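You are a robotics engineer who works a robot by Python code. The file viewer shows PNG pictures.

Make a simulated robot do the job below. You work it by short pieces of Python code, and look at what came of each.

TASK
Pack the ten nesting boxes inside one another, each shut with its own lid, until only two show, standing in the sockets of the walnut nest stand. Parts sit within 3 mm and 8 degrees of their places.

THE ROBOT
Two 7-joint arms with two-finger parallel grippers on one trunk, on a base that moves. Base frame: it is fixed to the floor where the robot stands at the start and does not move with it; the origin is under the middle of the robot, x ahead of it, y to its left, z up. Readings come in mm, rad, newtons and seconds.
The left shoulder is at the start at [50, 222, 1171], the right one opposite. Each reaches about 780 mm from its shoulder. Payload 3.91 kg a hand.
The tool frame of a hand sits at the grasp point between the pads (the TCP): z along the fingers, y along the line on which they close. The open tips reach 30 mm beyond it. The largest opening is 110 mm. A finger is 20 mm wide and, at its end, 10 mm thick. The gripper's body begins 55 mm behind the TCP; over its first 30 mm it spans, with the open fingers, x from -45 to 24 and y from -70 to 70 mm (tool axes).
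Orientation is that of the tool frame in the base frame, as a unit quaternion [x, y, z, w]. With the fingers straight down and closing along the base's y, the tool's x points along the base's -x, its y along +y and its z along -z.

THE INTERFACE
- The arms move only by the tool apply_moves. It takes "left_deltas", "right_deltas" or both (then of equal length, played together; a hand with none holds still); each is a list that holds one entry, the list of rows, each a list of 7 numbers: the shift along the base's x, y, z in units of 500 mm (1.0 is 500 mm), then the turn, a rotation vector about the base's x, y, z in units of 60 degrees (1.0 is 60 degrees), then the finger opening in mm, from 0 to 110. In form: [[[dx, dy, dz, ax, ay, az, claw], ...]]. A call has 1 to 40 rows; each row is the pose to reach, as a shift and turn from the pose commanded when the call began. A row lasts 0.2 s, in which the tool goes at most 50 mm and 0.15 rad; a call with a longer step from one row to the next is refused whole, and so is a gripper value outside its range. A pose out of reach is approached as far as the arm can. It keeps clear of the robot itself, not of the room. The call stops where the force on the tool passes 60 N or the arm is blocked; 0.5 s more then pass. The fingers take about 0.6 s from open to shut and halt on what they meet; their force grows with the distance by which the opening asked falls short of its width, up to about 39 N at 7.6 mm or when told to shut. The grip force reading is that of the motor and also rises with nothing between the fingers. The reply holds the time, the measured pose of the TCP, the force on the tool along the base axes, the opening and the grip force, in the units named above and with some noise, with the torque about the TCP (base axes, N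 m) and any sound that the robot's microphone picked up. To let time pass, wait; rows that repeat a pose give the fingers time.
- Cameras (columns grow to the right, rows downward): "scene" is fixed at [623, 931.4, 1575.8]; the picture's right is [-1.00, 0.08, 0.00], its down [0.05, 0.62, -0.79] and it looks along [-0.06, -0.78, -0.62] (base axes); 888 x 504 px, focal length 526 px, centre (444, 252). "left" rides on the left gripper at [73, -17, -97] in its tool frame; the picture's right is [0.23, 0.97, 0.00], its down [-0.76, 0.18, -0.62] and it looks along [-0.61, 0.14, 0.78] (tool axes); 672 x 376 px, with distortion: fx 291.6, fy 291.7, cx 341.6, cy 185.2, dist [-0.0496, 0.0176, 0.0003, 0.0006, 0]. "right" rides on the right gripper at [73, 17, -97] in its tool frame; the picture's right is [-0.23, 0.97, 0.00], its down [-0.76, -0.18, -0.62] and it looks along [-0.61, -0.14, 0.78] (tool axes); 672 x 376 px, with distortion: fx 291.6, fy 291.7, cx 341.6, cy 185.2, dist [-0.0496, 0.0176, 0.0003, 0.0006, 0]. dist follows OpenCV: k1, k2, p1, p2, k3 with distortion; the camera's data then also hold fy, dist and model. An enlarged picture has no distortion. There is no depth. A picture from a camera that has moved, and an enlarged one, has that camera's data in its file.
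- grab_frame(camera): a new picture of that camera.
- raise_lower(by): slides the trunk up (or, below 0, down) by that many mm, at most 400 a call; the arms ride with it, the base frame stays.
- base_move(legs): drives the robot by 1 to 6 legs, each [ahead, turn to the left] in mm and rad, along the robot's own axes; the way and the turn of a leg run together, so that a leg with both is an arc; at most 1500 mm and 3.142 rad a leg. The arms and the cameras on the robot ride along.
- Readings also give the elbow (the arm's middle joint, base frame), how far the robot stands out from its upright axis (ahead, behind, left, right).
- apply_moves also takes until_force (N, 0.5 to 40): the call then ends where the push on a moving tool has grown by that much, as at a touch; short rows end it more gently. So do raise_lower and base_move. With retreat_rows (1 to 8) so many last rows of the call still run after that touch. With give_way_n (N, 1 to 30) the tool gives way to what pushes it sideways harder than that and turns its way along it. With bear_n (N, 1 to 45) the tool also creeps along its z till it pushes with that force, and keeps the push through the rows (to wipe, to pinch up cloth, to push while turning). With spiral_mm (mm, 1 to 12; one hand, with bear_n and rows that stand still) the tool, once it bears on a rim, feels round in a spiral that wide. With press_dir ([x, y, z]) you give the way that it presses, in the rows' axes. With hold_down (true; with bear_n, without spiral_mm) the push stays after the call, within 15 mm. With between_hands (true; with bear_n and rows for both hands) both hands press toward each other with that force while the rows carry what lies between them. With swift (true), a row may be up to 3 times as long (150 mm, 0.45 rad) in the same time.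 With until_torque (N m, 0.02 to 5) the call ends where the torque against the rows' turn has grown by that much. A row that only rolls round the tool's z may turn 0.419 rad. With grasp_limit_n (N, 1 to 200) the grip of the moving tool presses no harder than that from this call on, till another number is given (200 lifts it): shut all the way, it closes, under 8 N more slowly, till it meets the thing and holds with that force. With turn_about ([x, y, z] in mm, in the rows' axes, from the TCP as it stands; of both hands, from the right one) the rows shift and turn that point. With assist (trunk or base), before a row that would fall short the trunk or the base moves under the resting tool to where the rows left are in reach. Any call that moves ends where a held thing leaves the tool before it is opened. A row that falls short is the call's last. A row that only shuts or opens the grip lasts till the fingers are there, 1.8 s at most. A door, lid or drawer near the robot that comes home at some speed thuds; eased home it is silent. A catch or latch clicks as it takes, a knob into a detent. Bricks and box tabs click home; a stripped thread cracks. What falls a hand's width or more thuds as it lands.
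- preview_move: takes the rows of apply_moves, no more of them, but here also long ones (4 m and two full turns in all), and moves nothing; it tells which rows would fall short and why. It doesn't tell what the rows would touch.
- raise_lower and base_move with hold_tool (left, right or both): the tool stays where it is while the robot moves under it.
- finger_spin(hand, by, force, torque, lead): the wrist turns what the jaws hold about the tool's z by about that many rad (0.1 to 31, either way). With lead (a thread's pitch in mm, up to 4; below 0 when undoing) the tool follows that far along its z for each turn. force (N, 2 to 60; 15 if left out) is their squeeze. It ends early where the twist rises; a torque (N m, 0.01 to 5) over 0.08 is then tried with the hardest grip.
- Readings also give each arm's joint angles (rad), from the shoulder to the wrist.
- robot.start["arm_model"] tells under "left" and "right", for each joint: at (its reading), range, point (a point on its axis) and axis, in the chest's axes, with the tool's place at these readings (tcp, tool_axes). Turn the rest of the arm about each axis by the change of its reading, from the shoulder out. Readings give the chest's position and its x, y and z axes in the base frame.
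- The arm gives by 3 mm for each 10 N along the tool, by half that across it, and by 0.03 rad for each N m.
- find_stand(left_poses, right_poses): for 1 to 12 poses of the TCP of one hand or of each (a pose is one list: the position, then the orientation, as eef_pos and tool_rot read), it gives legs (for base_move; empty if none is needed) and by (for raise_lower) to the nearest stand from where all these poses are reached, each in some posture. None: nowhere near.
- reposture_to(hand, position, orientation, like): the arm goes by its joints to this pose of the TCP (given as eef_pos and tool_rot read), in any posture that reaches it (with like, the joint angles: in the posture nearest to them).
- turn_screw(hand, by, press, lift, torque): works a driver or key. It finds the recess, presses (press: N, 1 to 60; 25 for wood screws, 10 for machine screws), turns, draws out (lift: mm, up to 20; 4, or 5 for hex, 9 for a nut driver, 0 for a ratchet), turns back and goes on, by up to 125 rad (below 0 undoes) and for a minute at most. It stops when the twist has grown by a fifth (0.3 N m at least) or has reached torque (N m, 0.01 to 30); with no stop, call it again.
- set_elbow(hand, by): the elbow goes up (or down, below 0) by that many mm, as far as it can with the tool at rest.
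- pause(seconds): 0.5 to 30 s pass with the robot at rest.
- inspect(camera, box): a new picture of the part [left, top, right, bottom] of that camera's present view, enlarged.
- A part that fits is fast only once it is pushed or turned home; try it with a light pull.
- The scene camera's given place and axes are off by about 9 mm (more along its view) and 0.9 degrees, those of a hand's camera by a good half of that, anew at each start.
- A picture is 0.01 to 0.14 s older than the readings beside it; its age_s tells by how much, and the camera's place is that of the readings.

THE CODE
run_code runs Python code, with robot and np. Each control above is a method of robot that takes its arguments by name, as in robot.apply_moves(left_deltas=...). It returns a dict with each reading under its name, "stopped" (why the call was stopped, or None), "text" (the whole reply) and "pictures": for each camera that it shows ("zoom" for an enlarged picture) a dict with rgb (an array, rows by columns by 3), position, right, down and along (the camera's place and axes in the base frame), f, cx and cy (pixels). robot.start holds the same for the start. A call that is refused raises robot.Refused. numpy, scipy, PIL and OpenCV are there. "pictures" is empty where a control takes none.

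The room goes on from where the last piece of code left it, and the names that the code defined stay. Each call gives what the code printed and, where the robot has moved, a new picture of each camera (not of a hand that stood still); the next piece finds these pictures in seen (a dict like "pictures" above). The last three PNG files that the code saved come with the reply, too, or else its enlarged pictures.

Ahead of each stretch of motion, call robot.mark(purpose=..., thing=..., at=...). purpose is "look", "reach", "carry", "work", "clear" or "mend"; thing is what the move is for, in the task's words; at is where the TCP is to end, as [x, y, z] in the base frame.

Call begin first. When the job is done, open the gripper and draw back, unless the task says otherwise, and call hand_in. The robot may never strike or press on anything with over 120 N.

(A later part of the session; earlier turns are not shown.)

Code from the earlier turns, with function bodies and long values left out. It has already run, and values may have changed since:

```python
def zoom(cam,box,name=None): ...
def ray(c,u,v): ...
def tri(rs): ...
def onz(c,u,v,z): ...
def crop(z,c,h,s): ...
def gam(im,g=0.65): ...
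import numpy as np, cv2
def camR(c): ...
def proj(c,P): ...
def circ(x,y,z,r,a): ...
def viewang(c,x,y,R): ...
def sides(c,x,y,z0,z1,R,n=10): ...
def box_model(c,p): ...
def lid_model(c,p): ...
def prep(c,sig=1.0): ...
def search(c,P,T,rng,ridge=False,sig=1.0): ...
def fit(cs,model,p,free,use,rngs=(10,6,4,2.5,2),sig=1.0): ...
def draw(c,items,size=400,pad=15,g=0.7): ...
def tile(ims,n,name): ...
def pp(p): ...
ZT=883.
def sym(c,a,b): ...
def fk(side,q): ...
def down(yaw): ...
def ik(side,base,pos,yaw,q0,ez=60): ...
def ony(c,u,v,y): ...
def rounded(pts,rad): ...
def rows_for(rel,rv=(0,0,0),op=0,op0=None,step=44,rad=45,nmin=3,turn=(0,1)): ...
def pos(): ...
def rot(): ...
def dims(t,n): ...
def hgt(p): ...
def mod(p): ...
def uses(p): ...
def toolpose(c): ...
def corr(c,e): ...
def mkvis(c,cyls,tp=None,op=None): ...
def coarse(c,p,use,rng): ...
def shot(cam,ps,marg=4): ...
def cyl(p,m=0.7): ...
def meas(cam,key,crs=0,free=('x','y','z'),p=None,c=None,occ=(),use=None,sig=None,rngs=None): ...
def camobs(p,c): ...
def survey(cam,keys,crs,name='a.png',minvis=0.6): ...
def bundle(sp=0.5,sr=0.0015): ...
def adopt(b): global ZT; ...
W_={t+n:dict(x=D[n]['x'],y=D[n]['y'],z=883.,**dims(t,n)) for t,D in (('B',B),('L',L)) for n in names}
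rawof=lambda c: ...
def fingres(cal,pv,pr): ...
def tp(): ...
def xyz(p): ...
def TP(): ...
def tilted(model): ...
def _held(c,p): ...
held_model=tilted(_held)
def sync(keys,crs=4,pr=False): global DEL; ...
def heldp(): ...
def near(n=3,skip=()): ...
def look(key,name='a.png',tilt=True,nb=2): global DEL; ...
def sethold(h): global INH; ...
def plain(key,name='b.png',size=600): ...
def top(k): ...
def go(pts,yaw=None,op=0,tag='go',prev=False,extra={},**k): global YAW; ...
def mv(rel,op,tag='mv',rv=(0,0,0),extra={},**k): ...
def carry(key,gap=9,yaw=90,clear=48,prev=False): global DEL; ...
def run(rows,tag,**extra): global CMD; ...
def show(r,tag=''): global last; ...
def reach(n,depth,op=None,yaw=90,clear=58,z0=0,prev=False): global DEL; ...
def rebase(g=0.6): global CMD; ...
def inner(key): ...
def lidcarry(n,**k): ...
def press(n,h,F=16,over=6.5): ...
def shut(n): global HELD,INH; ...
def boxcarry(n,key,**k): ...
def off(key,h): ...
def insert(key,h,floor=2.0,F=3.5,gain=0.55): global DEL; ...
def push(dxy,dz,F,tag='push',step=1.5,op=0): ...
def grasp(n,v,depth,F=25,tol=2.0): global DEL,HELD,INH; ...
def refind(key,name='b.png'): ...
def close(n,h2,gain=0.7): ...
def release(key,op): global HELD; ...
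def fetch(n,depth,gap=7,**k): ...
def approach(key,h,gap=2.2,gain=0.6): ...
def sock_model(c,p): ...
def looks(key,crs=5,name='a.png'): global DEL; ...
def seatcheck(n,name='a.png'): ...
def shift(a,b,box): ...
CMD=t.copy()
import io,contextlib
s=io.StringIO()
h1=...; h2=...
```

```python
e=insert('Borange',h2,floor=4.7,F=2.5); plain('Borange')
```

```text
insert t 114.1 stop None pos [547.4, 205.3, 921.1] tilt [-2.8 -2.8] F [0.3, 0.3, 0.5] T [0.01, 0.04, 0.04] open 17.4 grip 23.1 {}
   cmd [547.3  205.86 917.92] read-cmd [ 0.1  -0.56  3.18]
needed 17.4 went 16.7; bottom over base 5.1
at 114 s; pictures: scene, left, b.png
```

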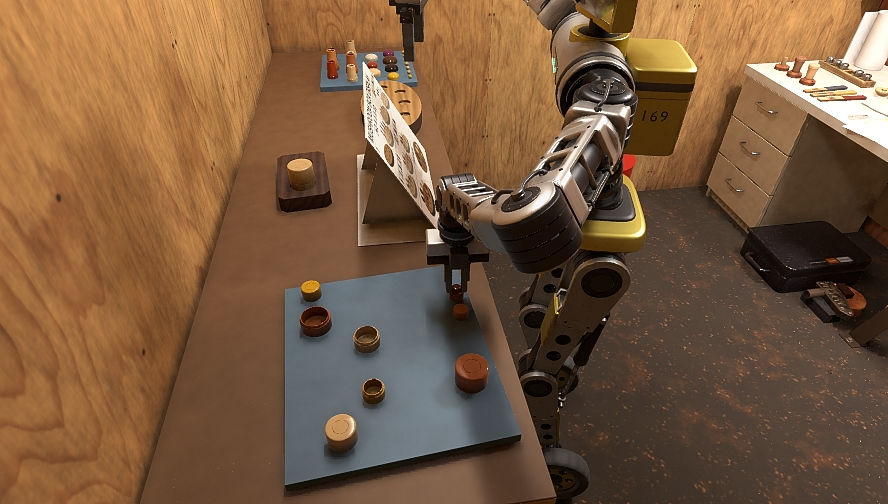

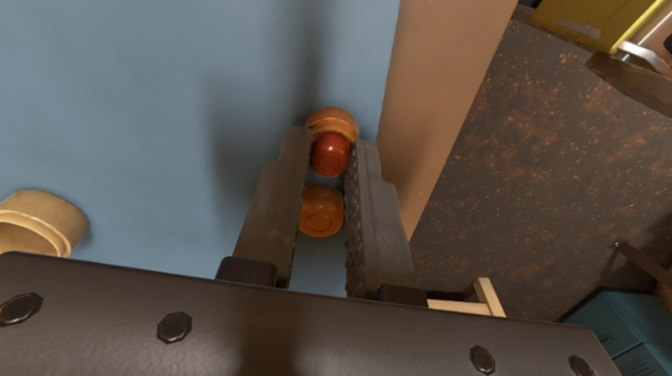

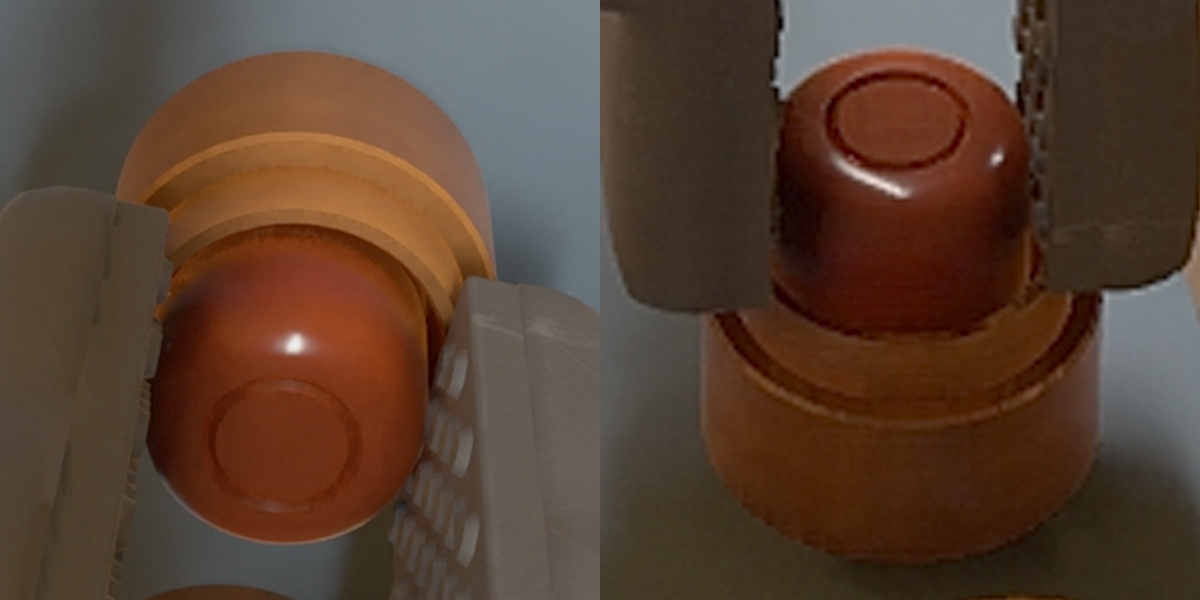

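```python
release('Borange',40); rebase(0.4)
q=W_['Lorange']; tg=xyz(q)+[0,0,q['H']-12+30.5]
robot.mark(purpose='reach',thing='lid of the orange nesting box',at=list(map(float,tg)))
go([[(CMD[0]+tg[0])/2,CMD[1]+22,CMD[2]+1],tg],None,40,'reach',rad=15,step=20)
DEL=np.array([0,0,-1.]); m=meas('left','Lorange',4); t,Rm=TP(); v=(xyz(m[0])-t)@Rm; print('lid in tool',v,m[0]['n'],'reading height',t[2]+1-ZT); DEL=DEL+xyz(q)-xyz(m[0])
mb=meas('left','Borange',3,occ=inner('Borange'),free=('x','y'))
if mb: print('box',xyz(mb[0])-xyz(W_['Borange']),mb[0]['n']); tile([draw(mb[1],[(box_model,mb[0],mb[2])],500,60)],1,'b.png')
if mb and mb[0]['n']>60: W_['Borange'].update(x=mb[0]['x'],y=mb[0]['y'])
rebase(0.3)
grasp('orange',v,12); lidcarry('orange',gap=7,clear=25)
h,h1,h2=look('Borange'); print('true-cmd',TP()[0]-CMD)
```

```text
open t 114.7 stop None pos [547.3, 205.3, 921.1] tilt [-2.8 -2.8] F [0.2, 0.6, -0.6] T [-0.02, 0.02, 0.03] open 39.6 grip 0.0 {}
   cmd [547.3  205.86 917.92] read-cmd [-0.   -0.56  3.18]
reach t 116.0 stop None pos [541.2, 252.3, 906.5] tilt [-1.4 -4.2] F [0.4, -0.1, 0.7] T [0.01, -0.01, -0.03] open 39.6 grip 0.0 {}
   cmd [543.3  253.94 906.79] read-cmd [-2.1  -1.64 -0.29]
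lid in tool [-1.56 -2.2  38.19] 115 reading height 38.60481520293126
box [-0.31 -0.47  0.  ] 102
grip t 117.0 stop None pos [543.6, 254.5, 906.3] tilt [-2.8 -2.8] F [0.1, -0.4, 0.4] T [0.01, 0.01, -0.01] open 27.1 grip 22.7 {}
   cmd [544.43 254.29 907.07] read-cmd [-0.83  0.21 -0.77]
INH [ 0.37 -0.2  37.09] err 0.70 n 80
carry t 118.7 stop None pos [546.2, 205.5, 943.9] tilt [-2.8 -2.8] F [0.2, -0.2, 0.2] T [0.0, 0.02, 0.02] open 27.1 grip 23.2 {}
   cmd [546.72 206.02 942.46] read-cmd [-0.52 -0.52  1.44]
box moved (scene) [-0.08 -0.34] err 0.32 n 111
box in hand cam: resid [-0.44 -0.35 -1.2 ] err 0.19 n 113 DEL [-0.7  -0.33 -2.03]
rays miss [0.1, 0.1]
in tool [ 0.53 -0.26 36.87]
cands [(1.0, 227), (1.0, 227), (1.0, 227)]
box - held: by grasp [ -0.04   0.81 -35.72] | fit [ -0.11   0.97 -35.94] err 0.39 n 196 | tilt fit [  0.02   0.74 -35.88] tx 1.0 ty 0.5 err 0.31 n 227
true-cmd [ 0.02 -1.04 -0.48]
at 119 s; pictures: scene, left, b.png, a.png
```

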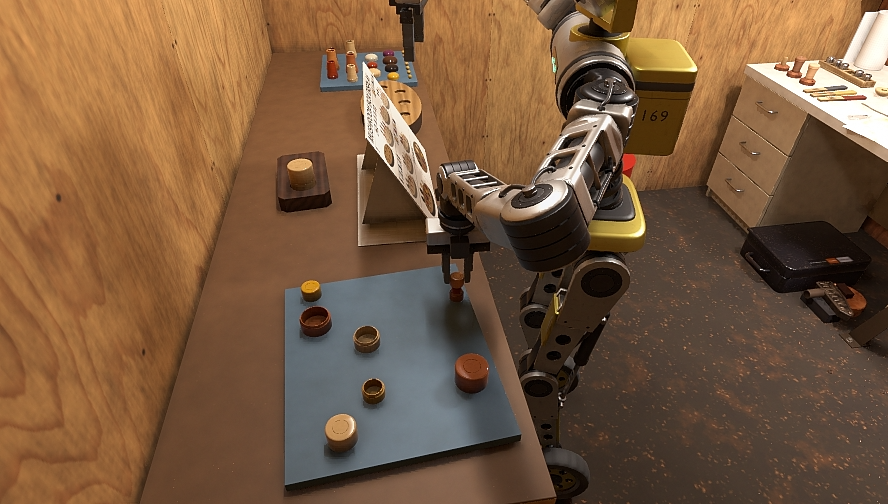

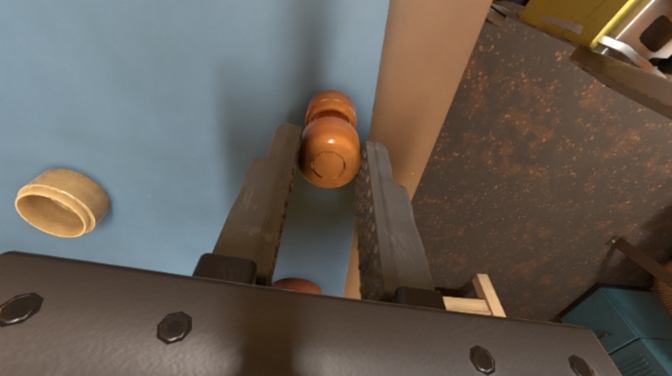

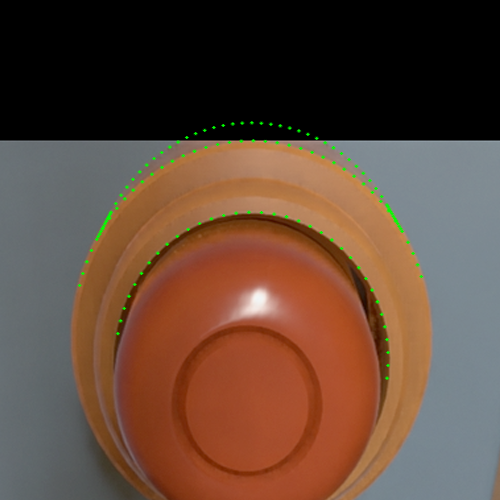

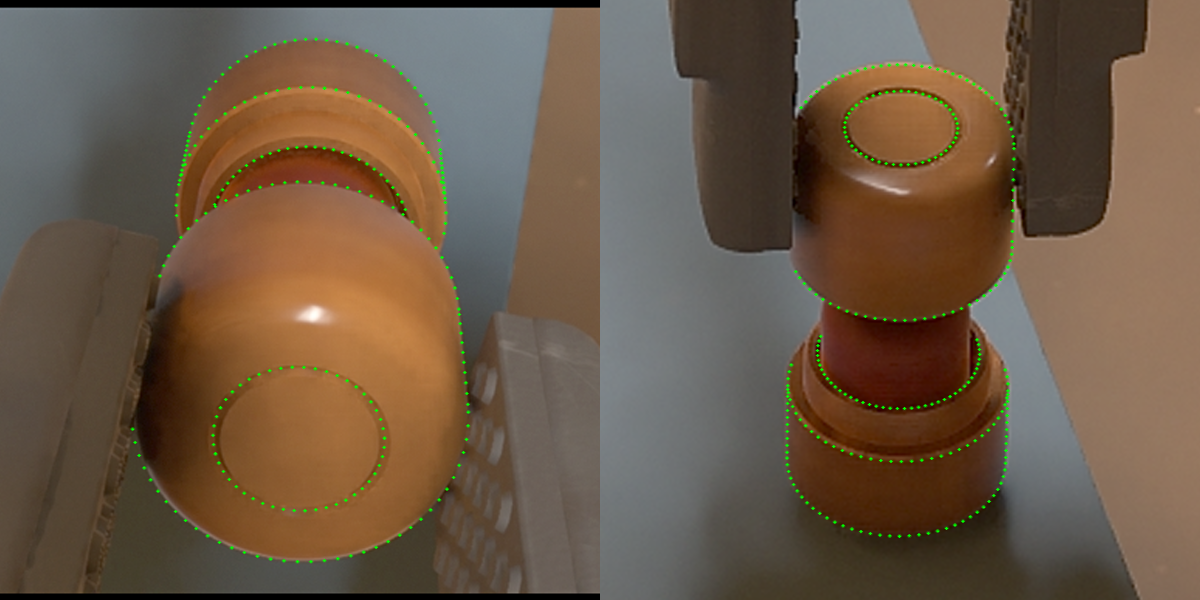

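```python
h,h1,h2=close('orange',h2,0.6)
```

```text
near t 119.8 stop None pos [547.5, 205.9, 928.9] tilt [ 0.  -2.8] F [-0.7, 1.2, 4.0] T [0.03, -0.01, -0.01] open 27.1 grip 22.7 {}
   cmd [546.73 206.51 927.23] read-cmd [ 0.77 -0.61  1.67]
box moved (scene) [ 0.04 -0.19] err 0.40 n 63
box in hand cam: resid [-0.49  0.36  0.13] err 0.31 n 66 DEL [-1.19  0.04 -1.9 ]
rays miss [0.0, 0.0]
in tool [ 0.51 -0.22 36.91]
cands [(1.2, 224), (1.2, 224), (1.2, 224)]
box - held: by grasp [ -0.19  -0.39 -20.77] | fit [ -0.27  -0.18 -20.8 ] err 0.36 n 194 | tilt fit [ -0.19  -0.44 -20.77] tx 1.2 ty 0.3 err 0.29 n 224
press t 121.9 stop None pos [545.7, 204.6, 919.2] tilt [ 1.4 -1.4] F [0.5, 0.7, 13.2] T [-0.01, -0.02, 0.01] open 27.0 grip 23.1 {'heard': 'snap'}
   cmd [546.6  206.2  913.36] read-cmd [-0.9  -1.6   5.84]
box moved (scene) [-0.17 -0.17] err 0.14 n 42
box in hand cam: resid [1.35 0.79 0.04] err 0.06 n 38 DEL [ 0.17  0.83 -1.86]
rays miss [0.0, 0.0]
in tool [ 0.36 -0.26 35.25]
cands [(0.3, 208)]
box - held: by grasp [  0.01   0.28 -11.76] | fit [ -0.09   0.39 -13.45] err 0.35 n 209 | tilt fit [ -0.08   0.34 -13.45] tx 0.3 ty 0.0 err 0.31 n 208
at 122 s; pictures: scene, left, a.png, b.png
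```

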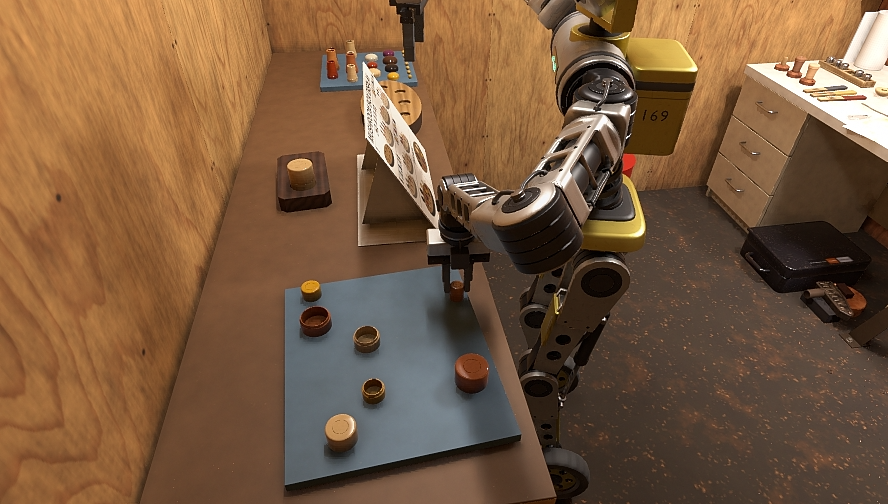

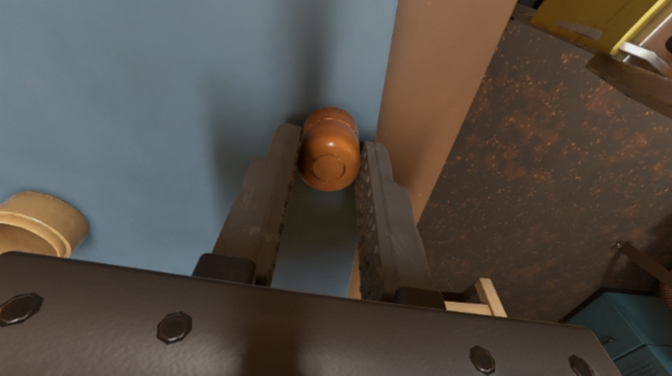

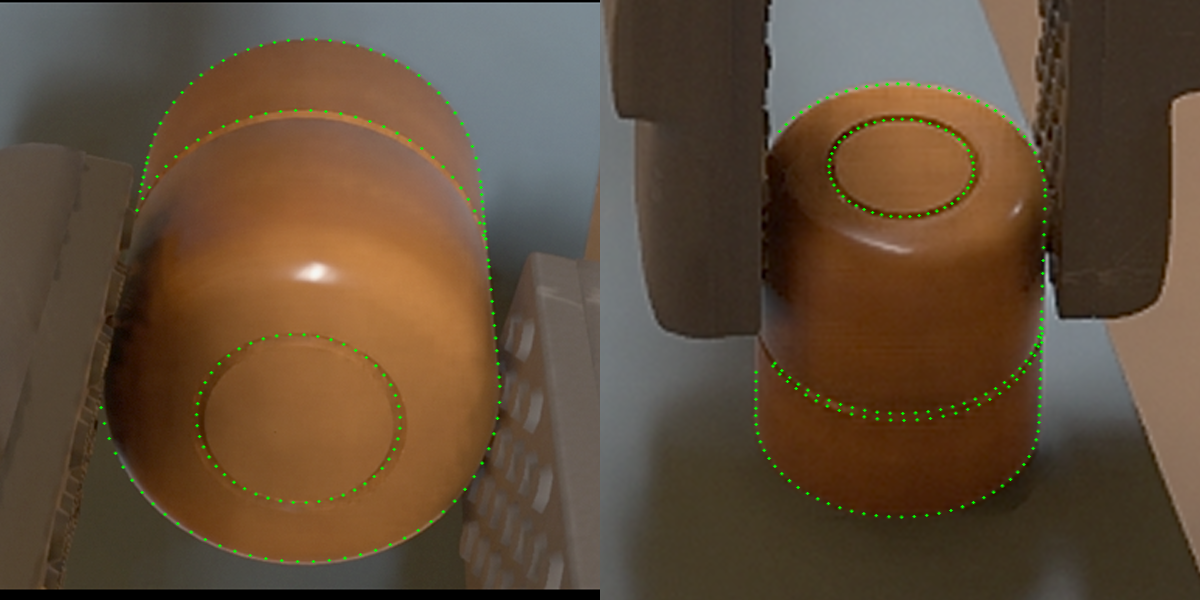

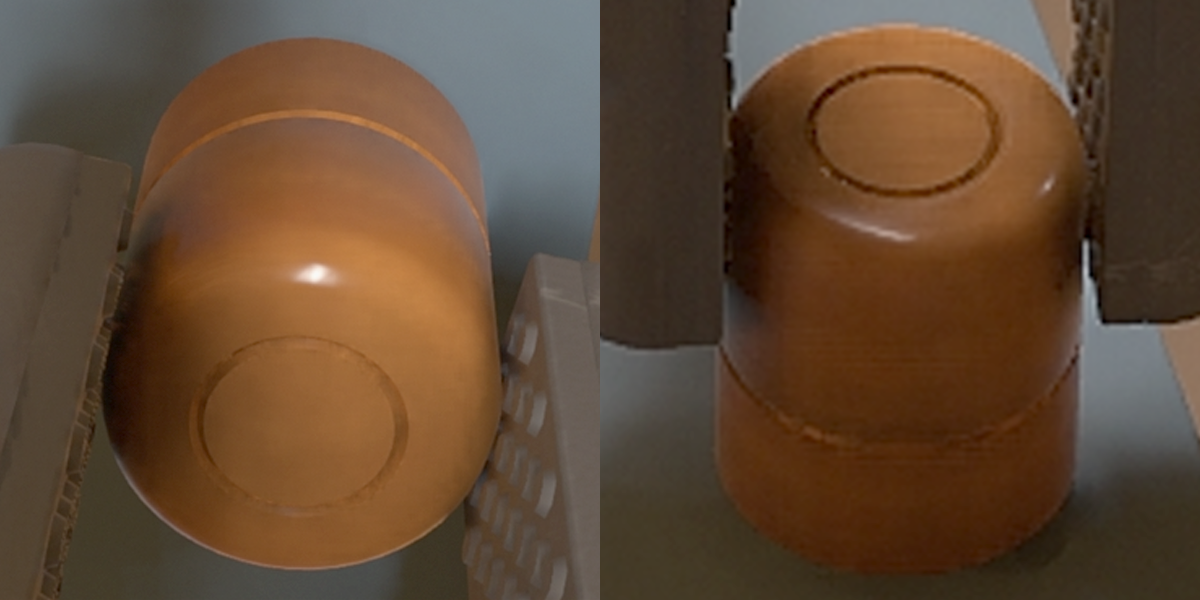

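```python
def over(n,key,h1,clear=28):
    sethold(h1); shut(n); boxcarry(n,key,gap=7,clear=clear)
    h,h1,h2=look(key); print('true-cmd',TP()[0]-CMD)
    g=fit(CS,held_model,h2,['x','y','z','tx','ty','H','R'],['top','bot','side','ring'],(4,3,2,2),1.1); print('shut height %.2f (model %.2f) n %d'%(g['H'],h2['H'],g['n']))
    if h2['n']>160:
        rebase(0.3); h,h1,h2=approach(key,h2,gain=0.6)
    return h,h1,h2
h,h1,h2=over('orange','Byellow',h1)
```

```text
carry t 124.5 stop None pos [700.0, 419.7, 949.3] tilt [-1.4 -1.4] F [0.4, 0.0, 0.3] T [0.0, -0.04, 0.0] open 26.8 grip 22.7 {}
   cmd [700.55 420.4  947.56] read-cmd [-0.55 -0.7   1.74]
box moved (scene) [-0.05 -0.09] err 0.21 n 126
box in hand cam: resid [ 0.18  0.21 -0.47] err 0.18 n 122 DEL [-0.1   1.77 -2.1 ]
rays miss [0.0, 0.0]
in tool [-0.24 -0.13 49.13]
cands [(0.5, 233), (0.5, 233), (0.5, 233)]
box - held: by grasp [  1.08   1.24 -29.69] | fit [  1.21   0.65 -29.56] err 0.36 n 221 | tilt fit [  1.26   0.53 -29.54] tx 0.5 ty 0.2 err 0.30 n 233
true-cmd [-0.95 -1.2   0.29]
shut height 32.96 (model 32.88) n 229
near t 125.3 stop None pos [701.7, 420.3, 941.8] tilt [-1.4 -1.4] F [0.3, 0.2, 0.6] T [-0.01, 0.02, 0.05] open 26.8 grip 22.8 {}
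   cmd [701.02 420.36 941.21] read-cmd [ 0.68 -0.06  0.59]
box moved (scene) [-0.   -0.02] err 0.25 n 103
box in hand cam: resid [ 0.33 -0.04 -0.67] err 0.16 n 123 DEL [ 0.06  0.5  -1.54]
rays miss [0.0, 0.0]
in tool [-0.24 -0.1  49.17]
cands [(0.5, 236), (0.5, 237), (0.5, 237)]
box - held: by grasp [ -0.65  -0.49 -22.82] | fit [ -0.66  -0.37 -22.8 ] err 0.32 n 223 | tilt fit [ -0.62  -0.49 -22.78] tx 0.5 ty 0.2 err 0.29 n 237
at 125 s; pictures: scene, left, a.png
```

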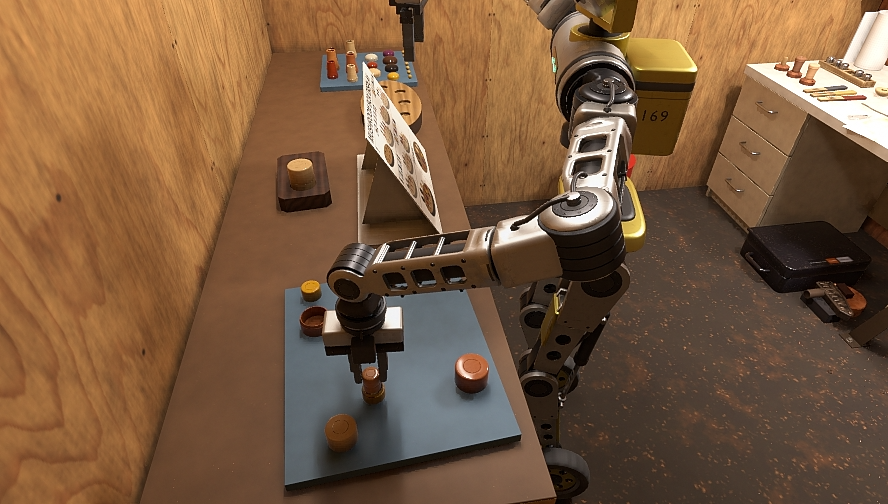

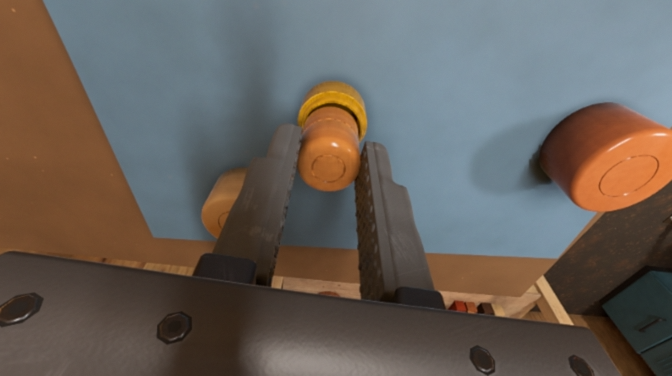

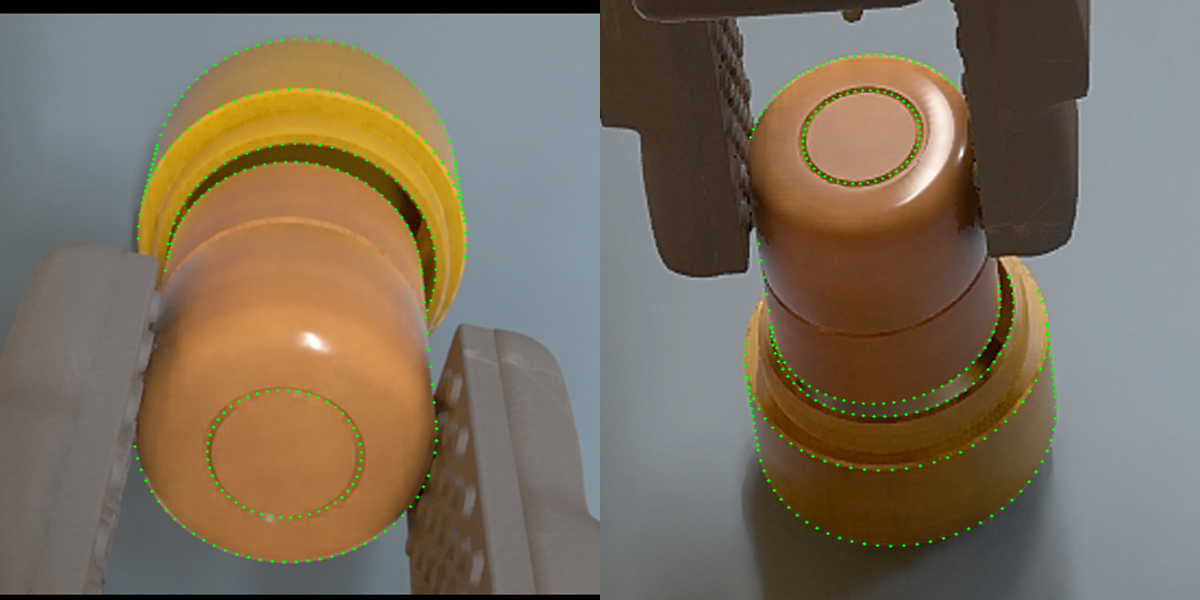

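```python
e=insert('Byellow',h2,floor=2.6); plain('Byellow','c.png')
if e<2.5: h,h1,h2=fetch('yellow',15,clear=48)
```

```text
insert t 127.6 stop stopped in row 8 (left hand): the force on the tool changed by as much as w pos [701.8, 421.5, 922.0] tilt [-1.4 -1.4] F [0.4, -0.9, 0.9] T [-0.03, 0.0, -0.01] open 26.8 grip 22.9 {}
   cmd [700.68 420.09 922.  ] read-cmd [1.12 1.41 0.  ]
needed 20.2 went 19.8; bottom over base 3.5
open t 128.1 stop None pos [701.8, 421.5, 921.9] tilt [-1.4 -1.4] F [0.3, -0.2, 0.0] T [-0.03, -0.05, 0.0] open 36.7 grip 0.1 {}
   cmd [700.68 420.09 922.  ] read-cmd [ 1.12  1.41 -0.1 ]
reach t 130.7 stop None pos [828.8, 176.3, 910.4] tilt [-4.2 -1.4] F [-0.7, 0.2, 0.1] T [0.0, 0.01, 0.01] open 48.9 grip 0.1 {}
   cmd [827.77 179.15 909.72] read-cmd [ 1.03 -2.85  0.68]
lid in tool [-2.58  0.55 41.82] depth 12.7 err 0.29 n 127
true-cmd [ 0.67 -2.5   1.26]
refind Byellow [0.69 0.74] err 0.24 n 125
inner off [ 0.68 -0.74] n 88
grip t 131.6 stop None pos [828.9, 176.4, 910.4] tilt [-1.4 -1.4] F [0.3, -0.6, 0.3] T [-0.04, -0.01, 0.01] open 35.8 grip 22.9 {}
   cmd [827.97 178.4  910.1 ] read-cmd [ 0.93 -2.    0.3 ]
INH [-1.9  -0.19 40.61] err 0.43 n 66
carry t 134.1 stop None pos [700.9, 420.4, 956.3] tilt [-4.2 -1.4] F [0.5, 0.6, -0.4] T [0.01, -0.02, 0.01] open 35.8 grip 23.1 {}
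   cmd [701.26 418.76 953.86] read-cmd [-0.36  1.64  2.44]
box moved (scene) [-0.01 -0.01] err 0.29 n 119
box in hand cam: resid [ 0.18 -0.01 -0.72] err 0.19 n 122 DEL [-0.08  0.46 -1.54]
rays miss [0.0, 0.0]
in tool [-1.96 -0.15 41.24]
cands [(0.5, 220), (0.5, 220), (0.5, 220)]
box - held: by grasp [  0.71  -1.79 -44.17] | fit [  0.75  -1.85 -43.54] err 0.38 n 219 | tilt fit [  0.77  -2.   -43.54] tx 0.5 ty 0.1 err 0.32 n 220
true-cmd [-0.59  1.87  0.1 ]
at 134 s; pictures: scene, left, c.png, b.png, a.png
```

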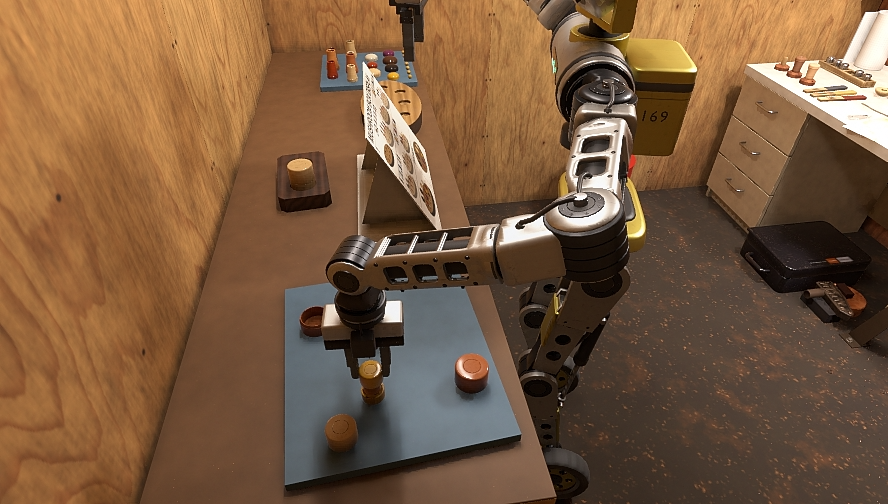

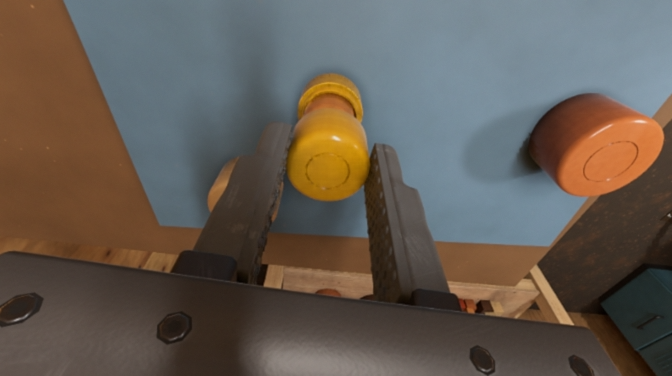

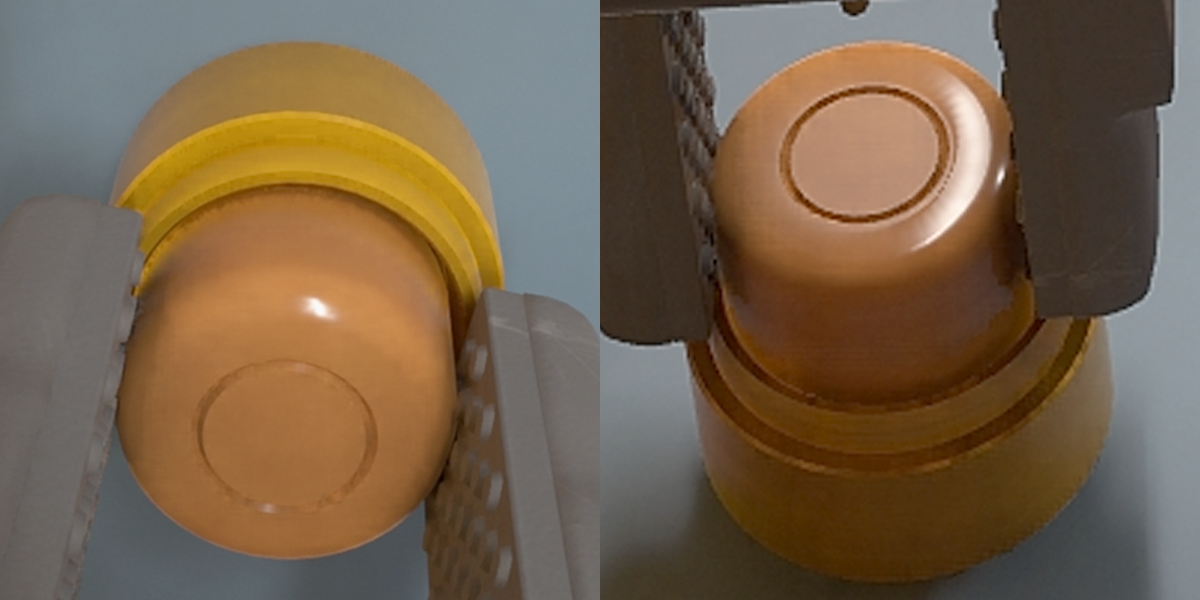

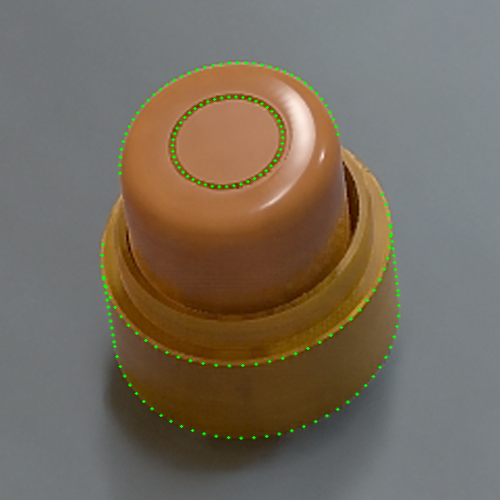

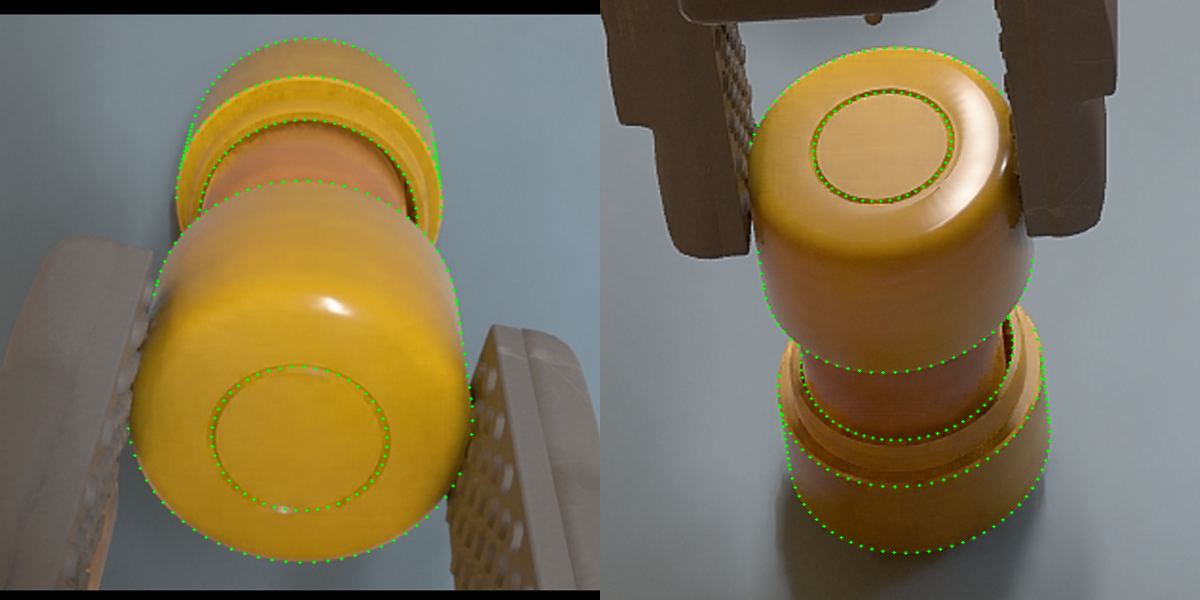

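```python
rebase(0.4)
h,h1,h2=close('yellow',h2,0.65)
```

```text
near t 135.5 stop None pos [702.7, 418.5, 932.6] tilt [-4.2 -1.4] F [-0.5, 0.4, 0.3] T [-0.03, 0.01, 0.0] open 35.8 grip 22.8 {}
   cmd [701.55 418.15 933.45] read-cmd [ 1.15  0.35 -0.85]
box moved (scene) [0.04 0.  ] err 0.22 n 74
box in hand cam: resid [ 0.45  0.15 -0.4 ] err 0.15 n 74 DEL [ 0.34  0.29 -1.03]
rays miss [0.0, 0.0]
in tool [-2.04 -0.12 41.35]
cands [(0.5, 226), (0.5, 226), (0.5, 226)]
box - held: by grasp [ -0.92   0.43 -22.2 ] | fit [ -0.91   0.49 -22.1 ] err 0.38 n 222 | tilt fit [ -0.89   0.38 -22.07] tx 0.5 ty 0.1 err 0.30 n 226
press t 137.8 stop stopped in row 7 (left hand): the force on the tool changed by as much as w pos [703.3, 419.3, 927.8] tilt [ 1.4 -1.4] F [0.3, 0.0, 3.9] T [0.03, -0.05, 0.02] open 35.8 grip 22.2 {'heard': 'snap'}
   cmd [700.93 418.42 927.8 ] read-cmd [2.37 0.88 0.  ]
box moved (scene) [1.51 0.47] err 0.11 n 42
box in hand cam: resid [ 0.53  0.2  -0.45] err 0.09 n 43 DEL [-0.55 -0.18 -2.59]
rays miss [0.0, 0.0]
in tool [-1.66 -0.11 41.06]
cands [(-0.1, 214)]
box - held: by grasp [ -0.14  -0.15 -15.76] | fit [ -0.15   0.34 -16.08] err 0.38 n 212 | tilt fit [ -0.15   0.37 -16.09] tx -0.1 ty -0.0 err 0.36 n 214
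at 138 s; pictures: scene, left, a.png, b.png
```

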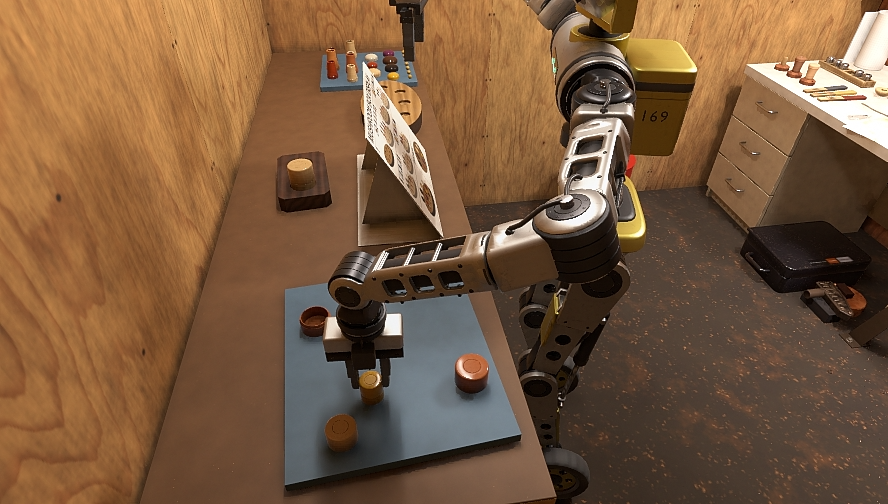

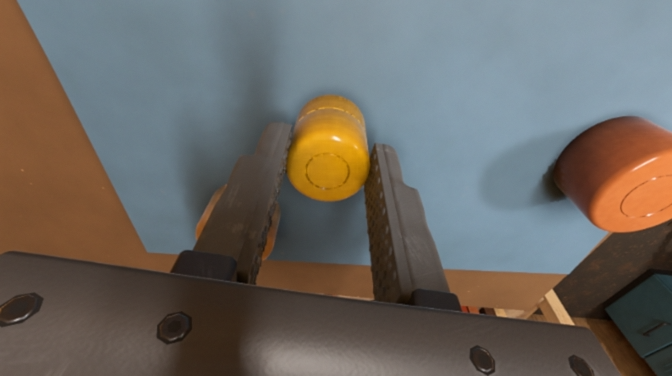

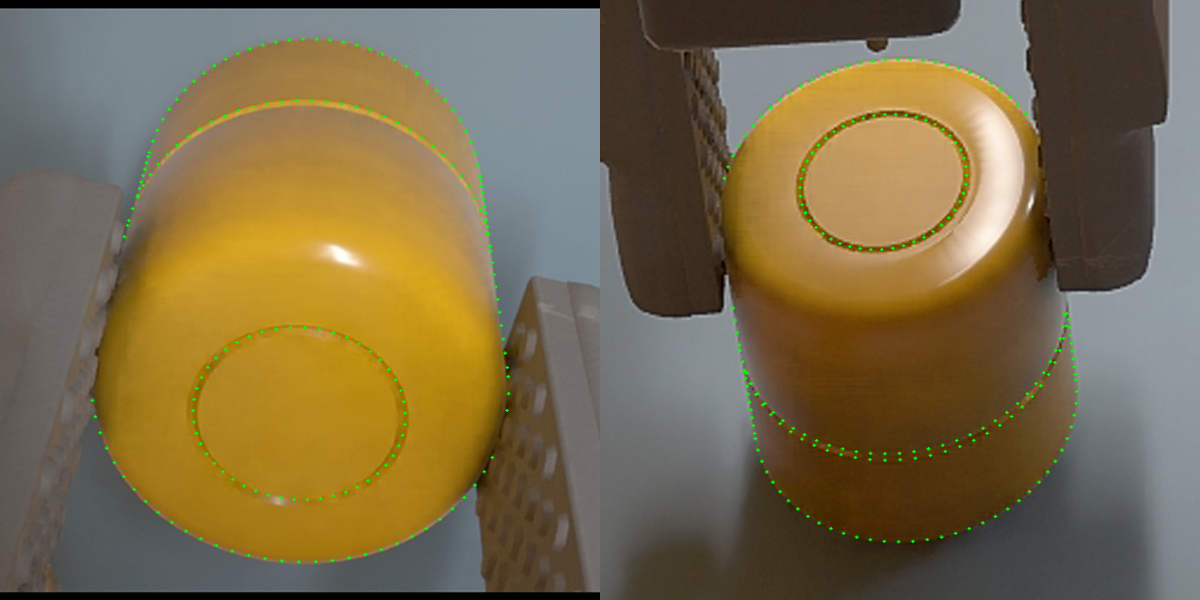

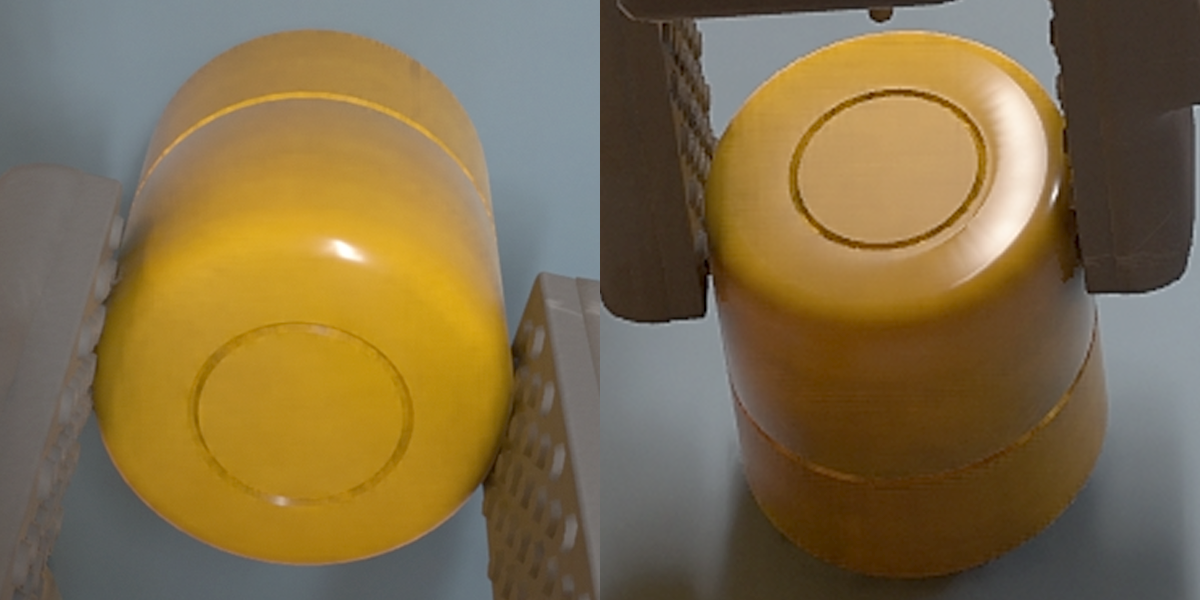

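```python
CMD=CMD+[0.8,0.3,-2.8]
h,h1,h2=over('yellow','Bbeech',h1)
```

```text
carry t 139.5 stop None pos [715.6, 308.3, 959.0] tilt [-2.8 -2.8] F [0.2, -0.5, 0.8] T [0.01, 0.03, -0.02] open 35.8 grip 23.4 {}
   cmd [715.51 308.49 958.27] read-cmd [ 0.09 -0.19  0.73]
box moved (scene) [-0.03 -0.21] err 0.14 n 121
box in hand cam: resid [ 0.48 -0.44 -1.04] err 0.14 n 125 DEL [-0.85  0.68 -2.28]
rays miss [0.0, 0.0]
in tool [-1.9  -0.05 57.14]
cands [(0.4, 237), (0.4, 237), (0.4, 237)]
box - held: by grasp [  0.07   0.47 -31.93] | fit [  0.12   0.23 -32.05] err 0.39 n 224 | tilt fit [  0.24   0.11 -32.03] tx 0.4 ty 0.4 err 0.21 n 237
true-cmd [ 0.04 -0.51  0.08]
shut height 40.93 (model 40.76) n 237
near t 140.3 stop None pos [716.9, 308.2, 953.1] tilt [-5.7 -2.8] F [0.6, -0.3, -0.4] T [0.02, 0.0, 0.01] open 35.8 grip 22.5 {}
   cmd [715.67 308.4  951.81] read-cmd [ 1.23 -0.2   1.29]
box moved (scene) [-0.01 -0.01] err 0.17 n 114
box in hand cam: resid [ 0.58 -0.46 -1.17] err 0.15 n 124 DEL [-1.34  1.11 -1.98]
rays miss [0.0, 0.0]
in tool [-1.9  -0.09 57.17]
cands [(0.3, 237), (0.3, 237), (0.3, 237)]
box - held: by grasp [  0.18   0.21 -26.13] | fit [  0.03   0.33 -26.11] err 0.34 n 237 | tilt fit [  0.16   0.22 -26.11] tx 0.3 ty 0.4 err 0.21 n 237
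at 140 s; pictures: scene, left, a.png
```

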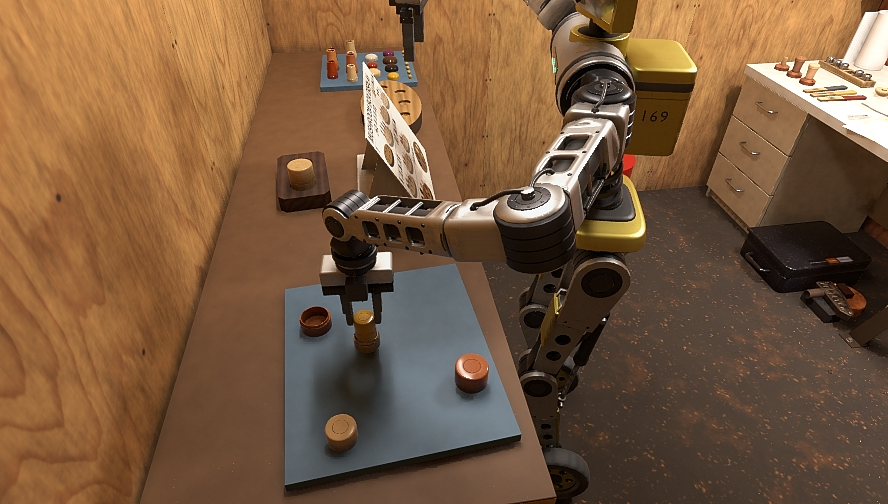

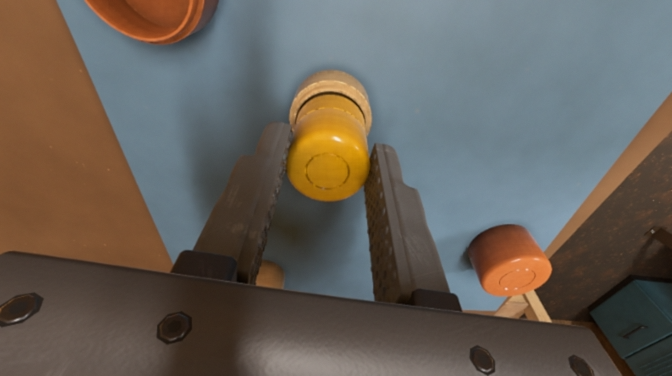

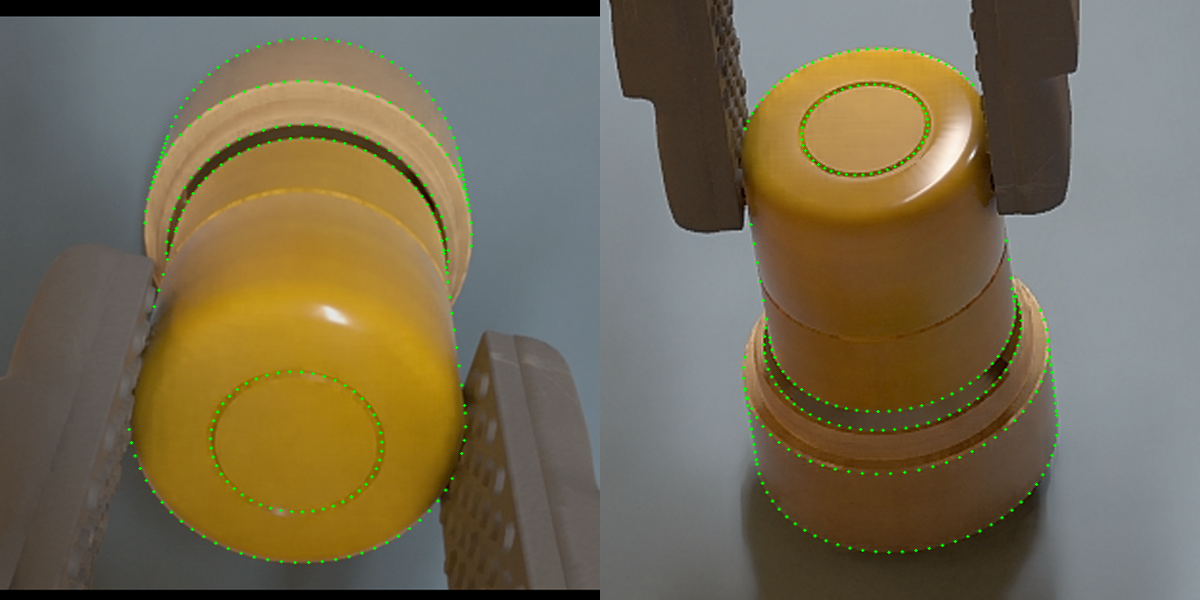

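```python
e=insert('Bbeech',h2,floor=2.6); plain('Bbeech','c.png')
if e<2.5: h,h1,h2=fetch('beech',19,clear=48)
```

```text
insert t 142.9 stop stopped in row 9 (left hand): the force on the tool changed by as much as w pos [715.1, 307.8, 931.5] tilt [-2.8 -2.8] F [-0.8, 0.4, 0.8] T [0.03, 0.02, -0.06] open 35.8 grip 23.1 {}
   cmd [715.76 308.52 931.5 ] read-cmd [-0.66 -0.72  0.  ]
needed 23.5 went 21.6; bottom over base 4.3
open t 143.5 stop None pos [715.1, 307.8, 931.4] tilt [-2.8 -2.8] F [0.6, -0.5, 1.2] T [0.0, -0.01, -0.01] open 45.7 grip 0.1 {}
   cmd [715.76 308.52 931.5 ] read-cmd [-0.66 -0.72 -0.1 ]
reach t 145.8 stop None pos [746.4, 494.6, 911.9] tilt [-2.8 -2.8] F [0.0, -0.8, 0.8] T [0.02, 0.01, 0.01] open 57.6 grip 0.1 {}
   cmd [745.21 494.48 911.15] read-cmd [1.19 0.12 0.75]
lid in tool [ 0.26  1.49 41.86] depth 18.1 err 0.20 n 129
true-cmd [ 1.56  0.34 -0.14]
refind Bbeech [0.19 0.28] err 0.32 n 67
inner off [-0.85  0.93] n 18
grip t 146.5 stop None pos [745.9, 494.6, 911.5] tilt [ 0.  -2.8] F [-0.6, 0.7, 0.0] T [0.0, 0.0, 0.01] open 44.8 grip 19.7 {}
   cmd [745.68 494.58 911.11] read-cmd [0.22 0.02 0.39]
INH [ 0.5  -0.08 40.66] err 0.58 n 83
carry t 148.8 stop None pos [715.2, 310.0, 960.6] tilt [ 0.  -2.8] F [-0.3, -0.5, 0.4] T [-0.02, -0.01, -0.02] open 44.8 grip 23.7 {}
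   cmd [715.69 310.71 961.78] read-cmd [-0.49 -0.71 -1.18]
box moved (scene) [-0.03  0.05] err 0.18 n 116
box in hand cam: resid [ 0.51 -0.48 -0.79] err 0.17 n 104 DEL [-0.06  0.43 -0.67]
rays miss [0.0, 0.0]
in tool [ 0.68 -0.12 40.87]
cands [(0.3, 228), (0.3, 228), (0.3, 228)]
box - held: by grasp [  0.72   0.77 -51.41] | fit [  0.68   0.96 -51.2 ] err 0.22 n 225 | tilt fit [  0.69   0.87 -51.18] tx 0.3 ty 0.0 err 0.28 n 228
true-cmd [-0.8  -0.67 -0.55]
at 149 s; pictures: scene, left, c.png, b.png, a.png
```

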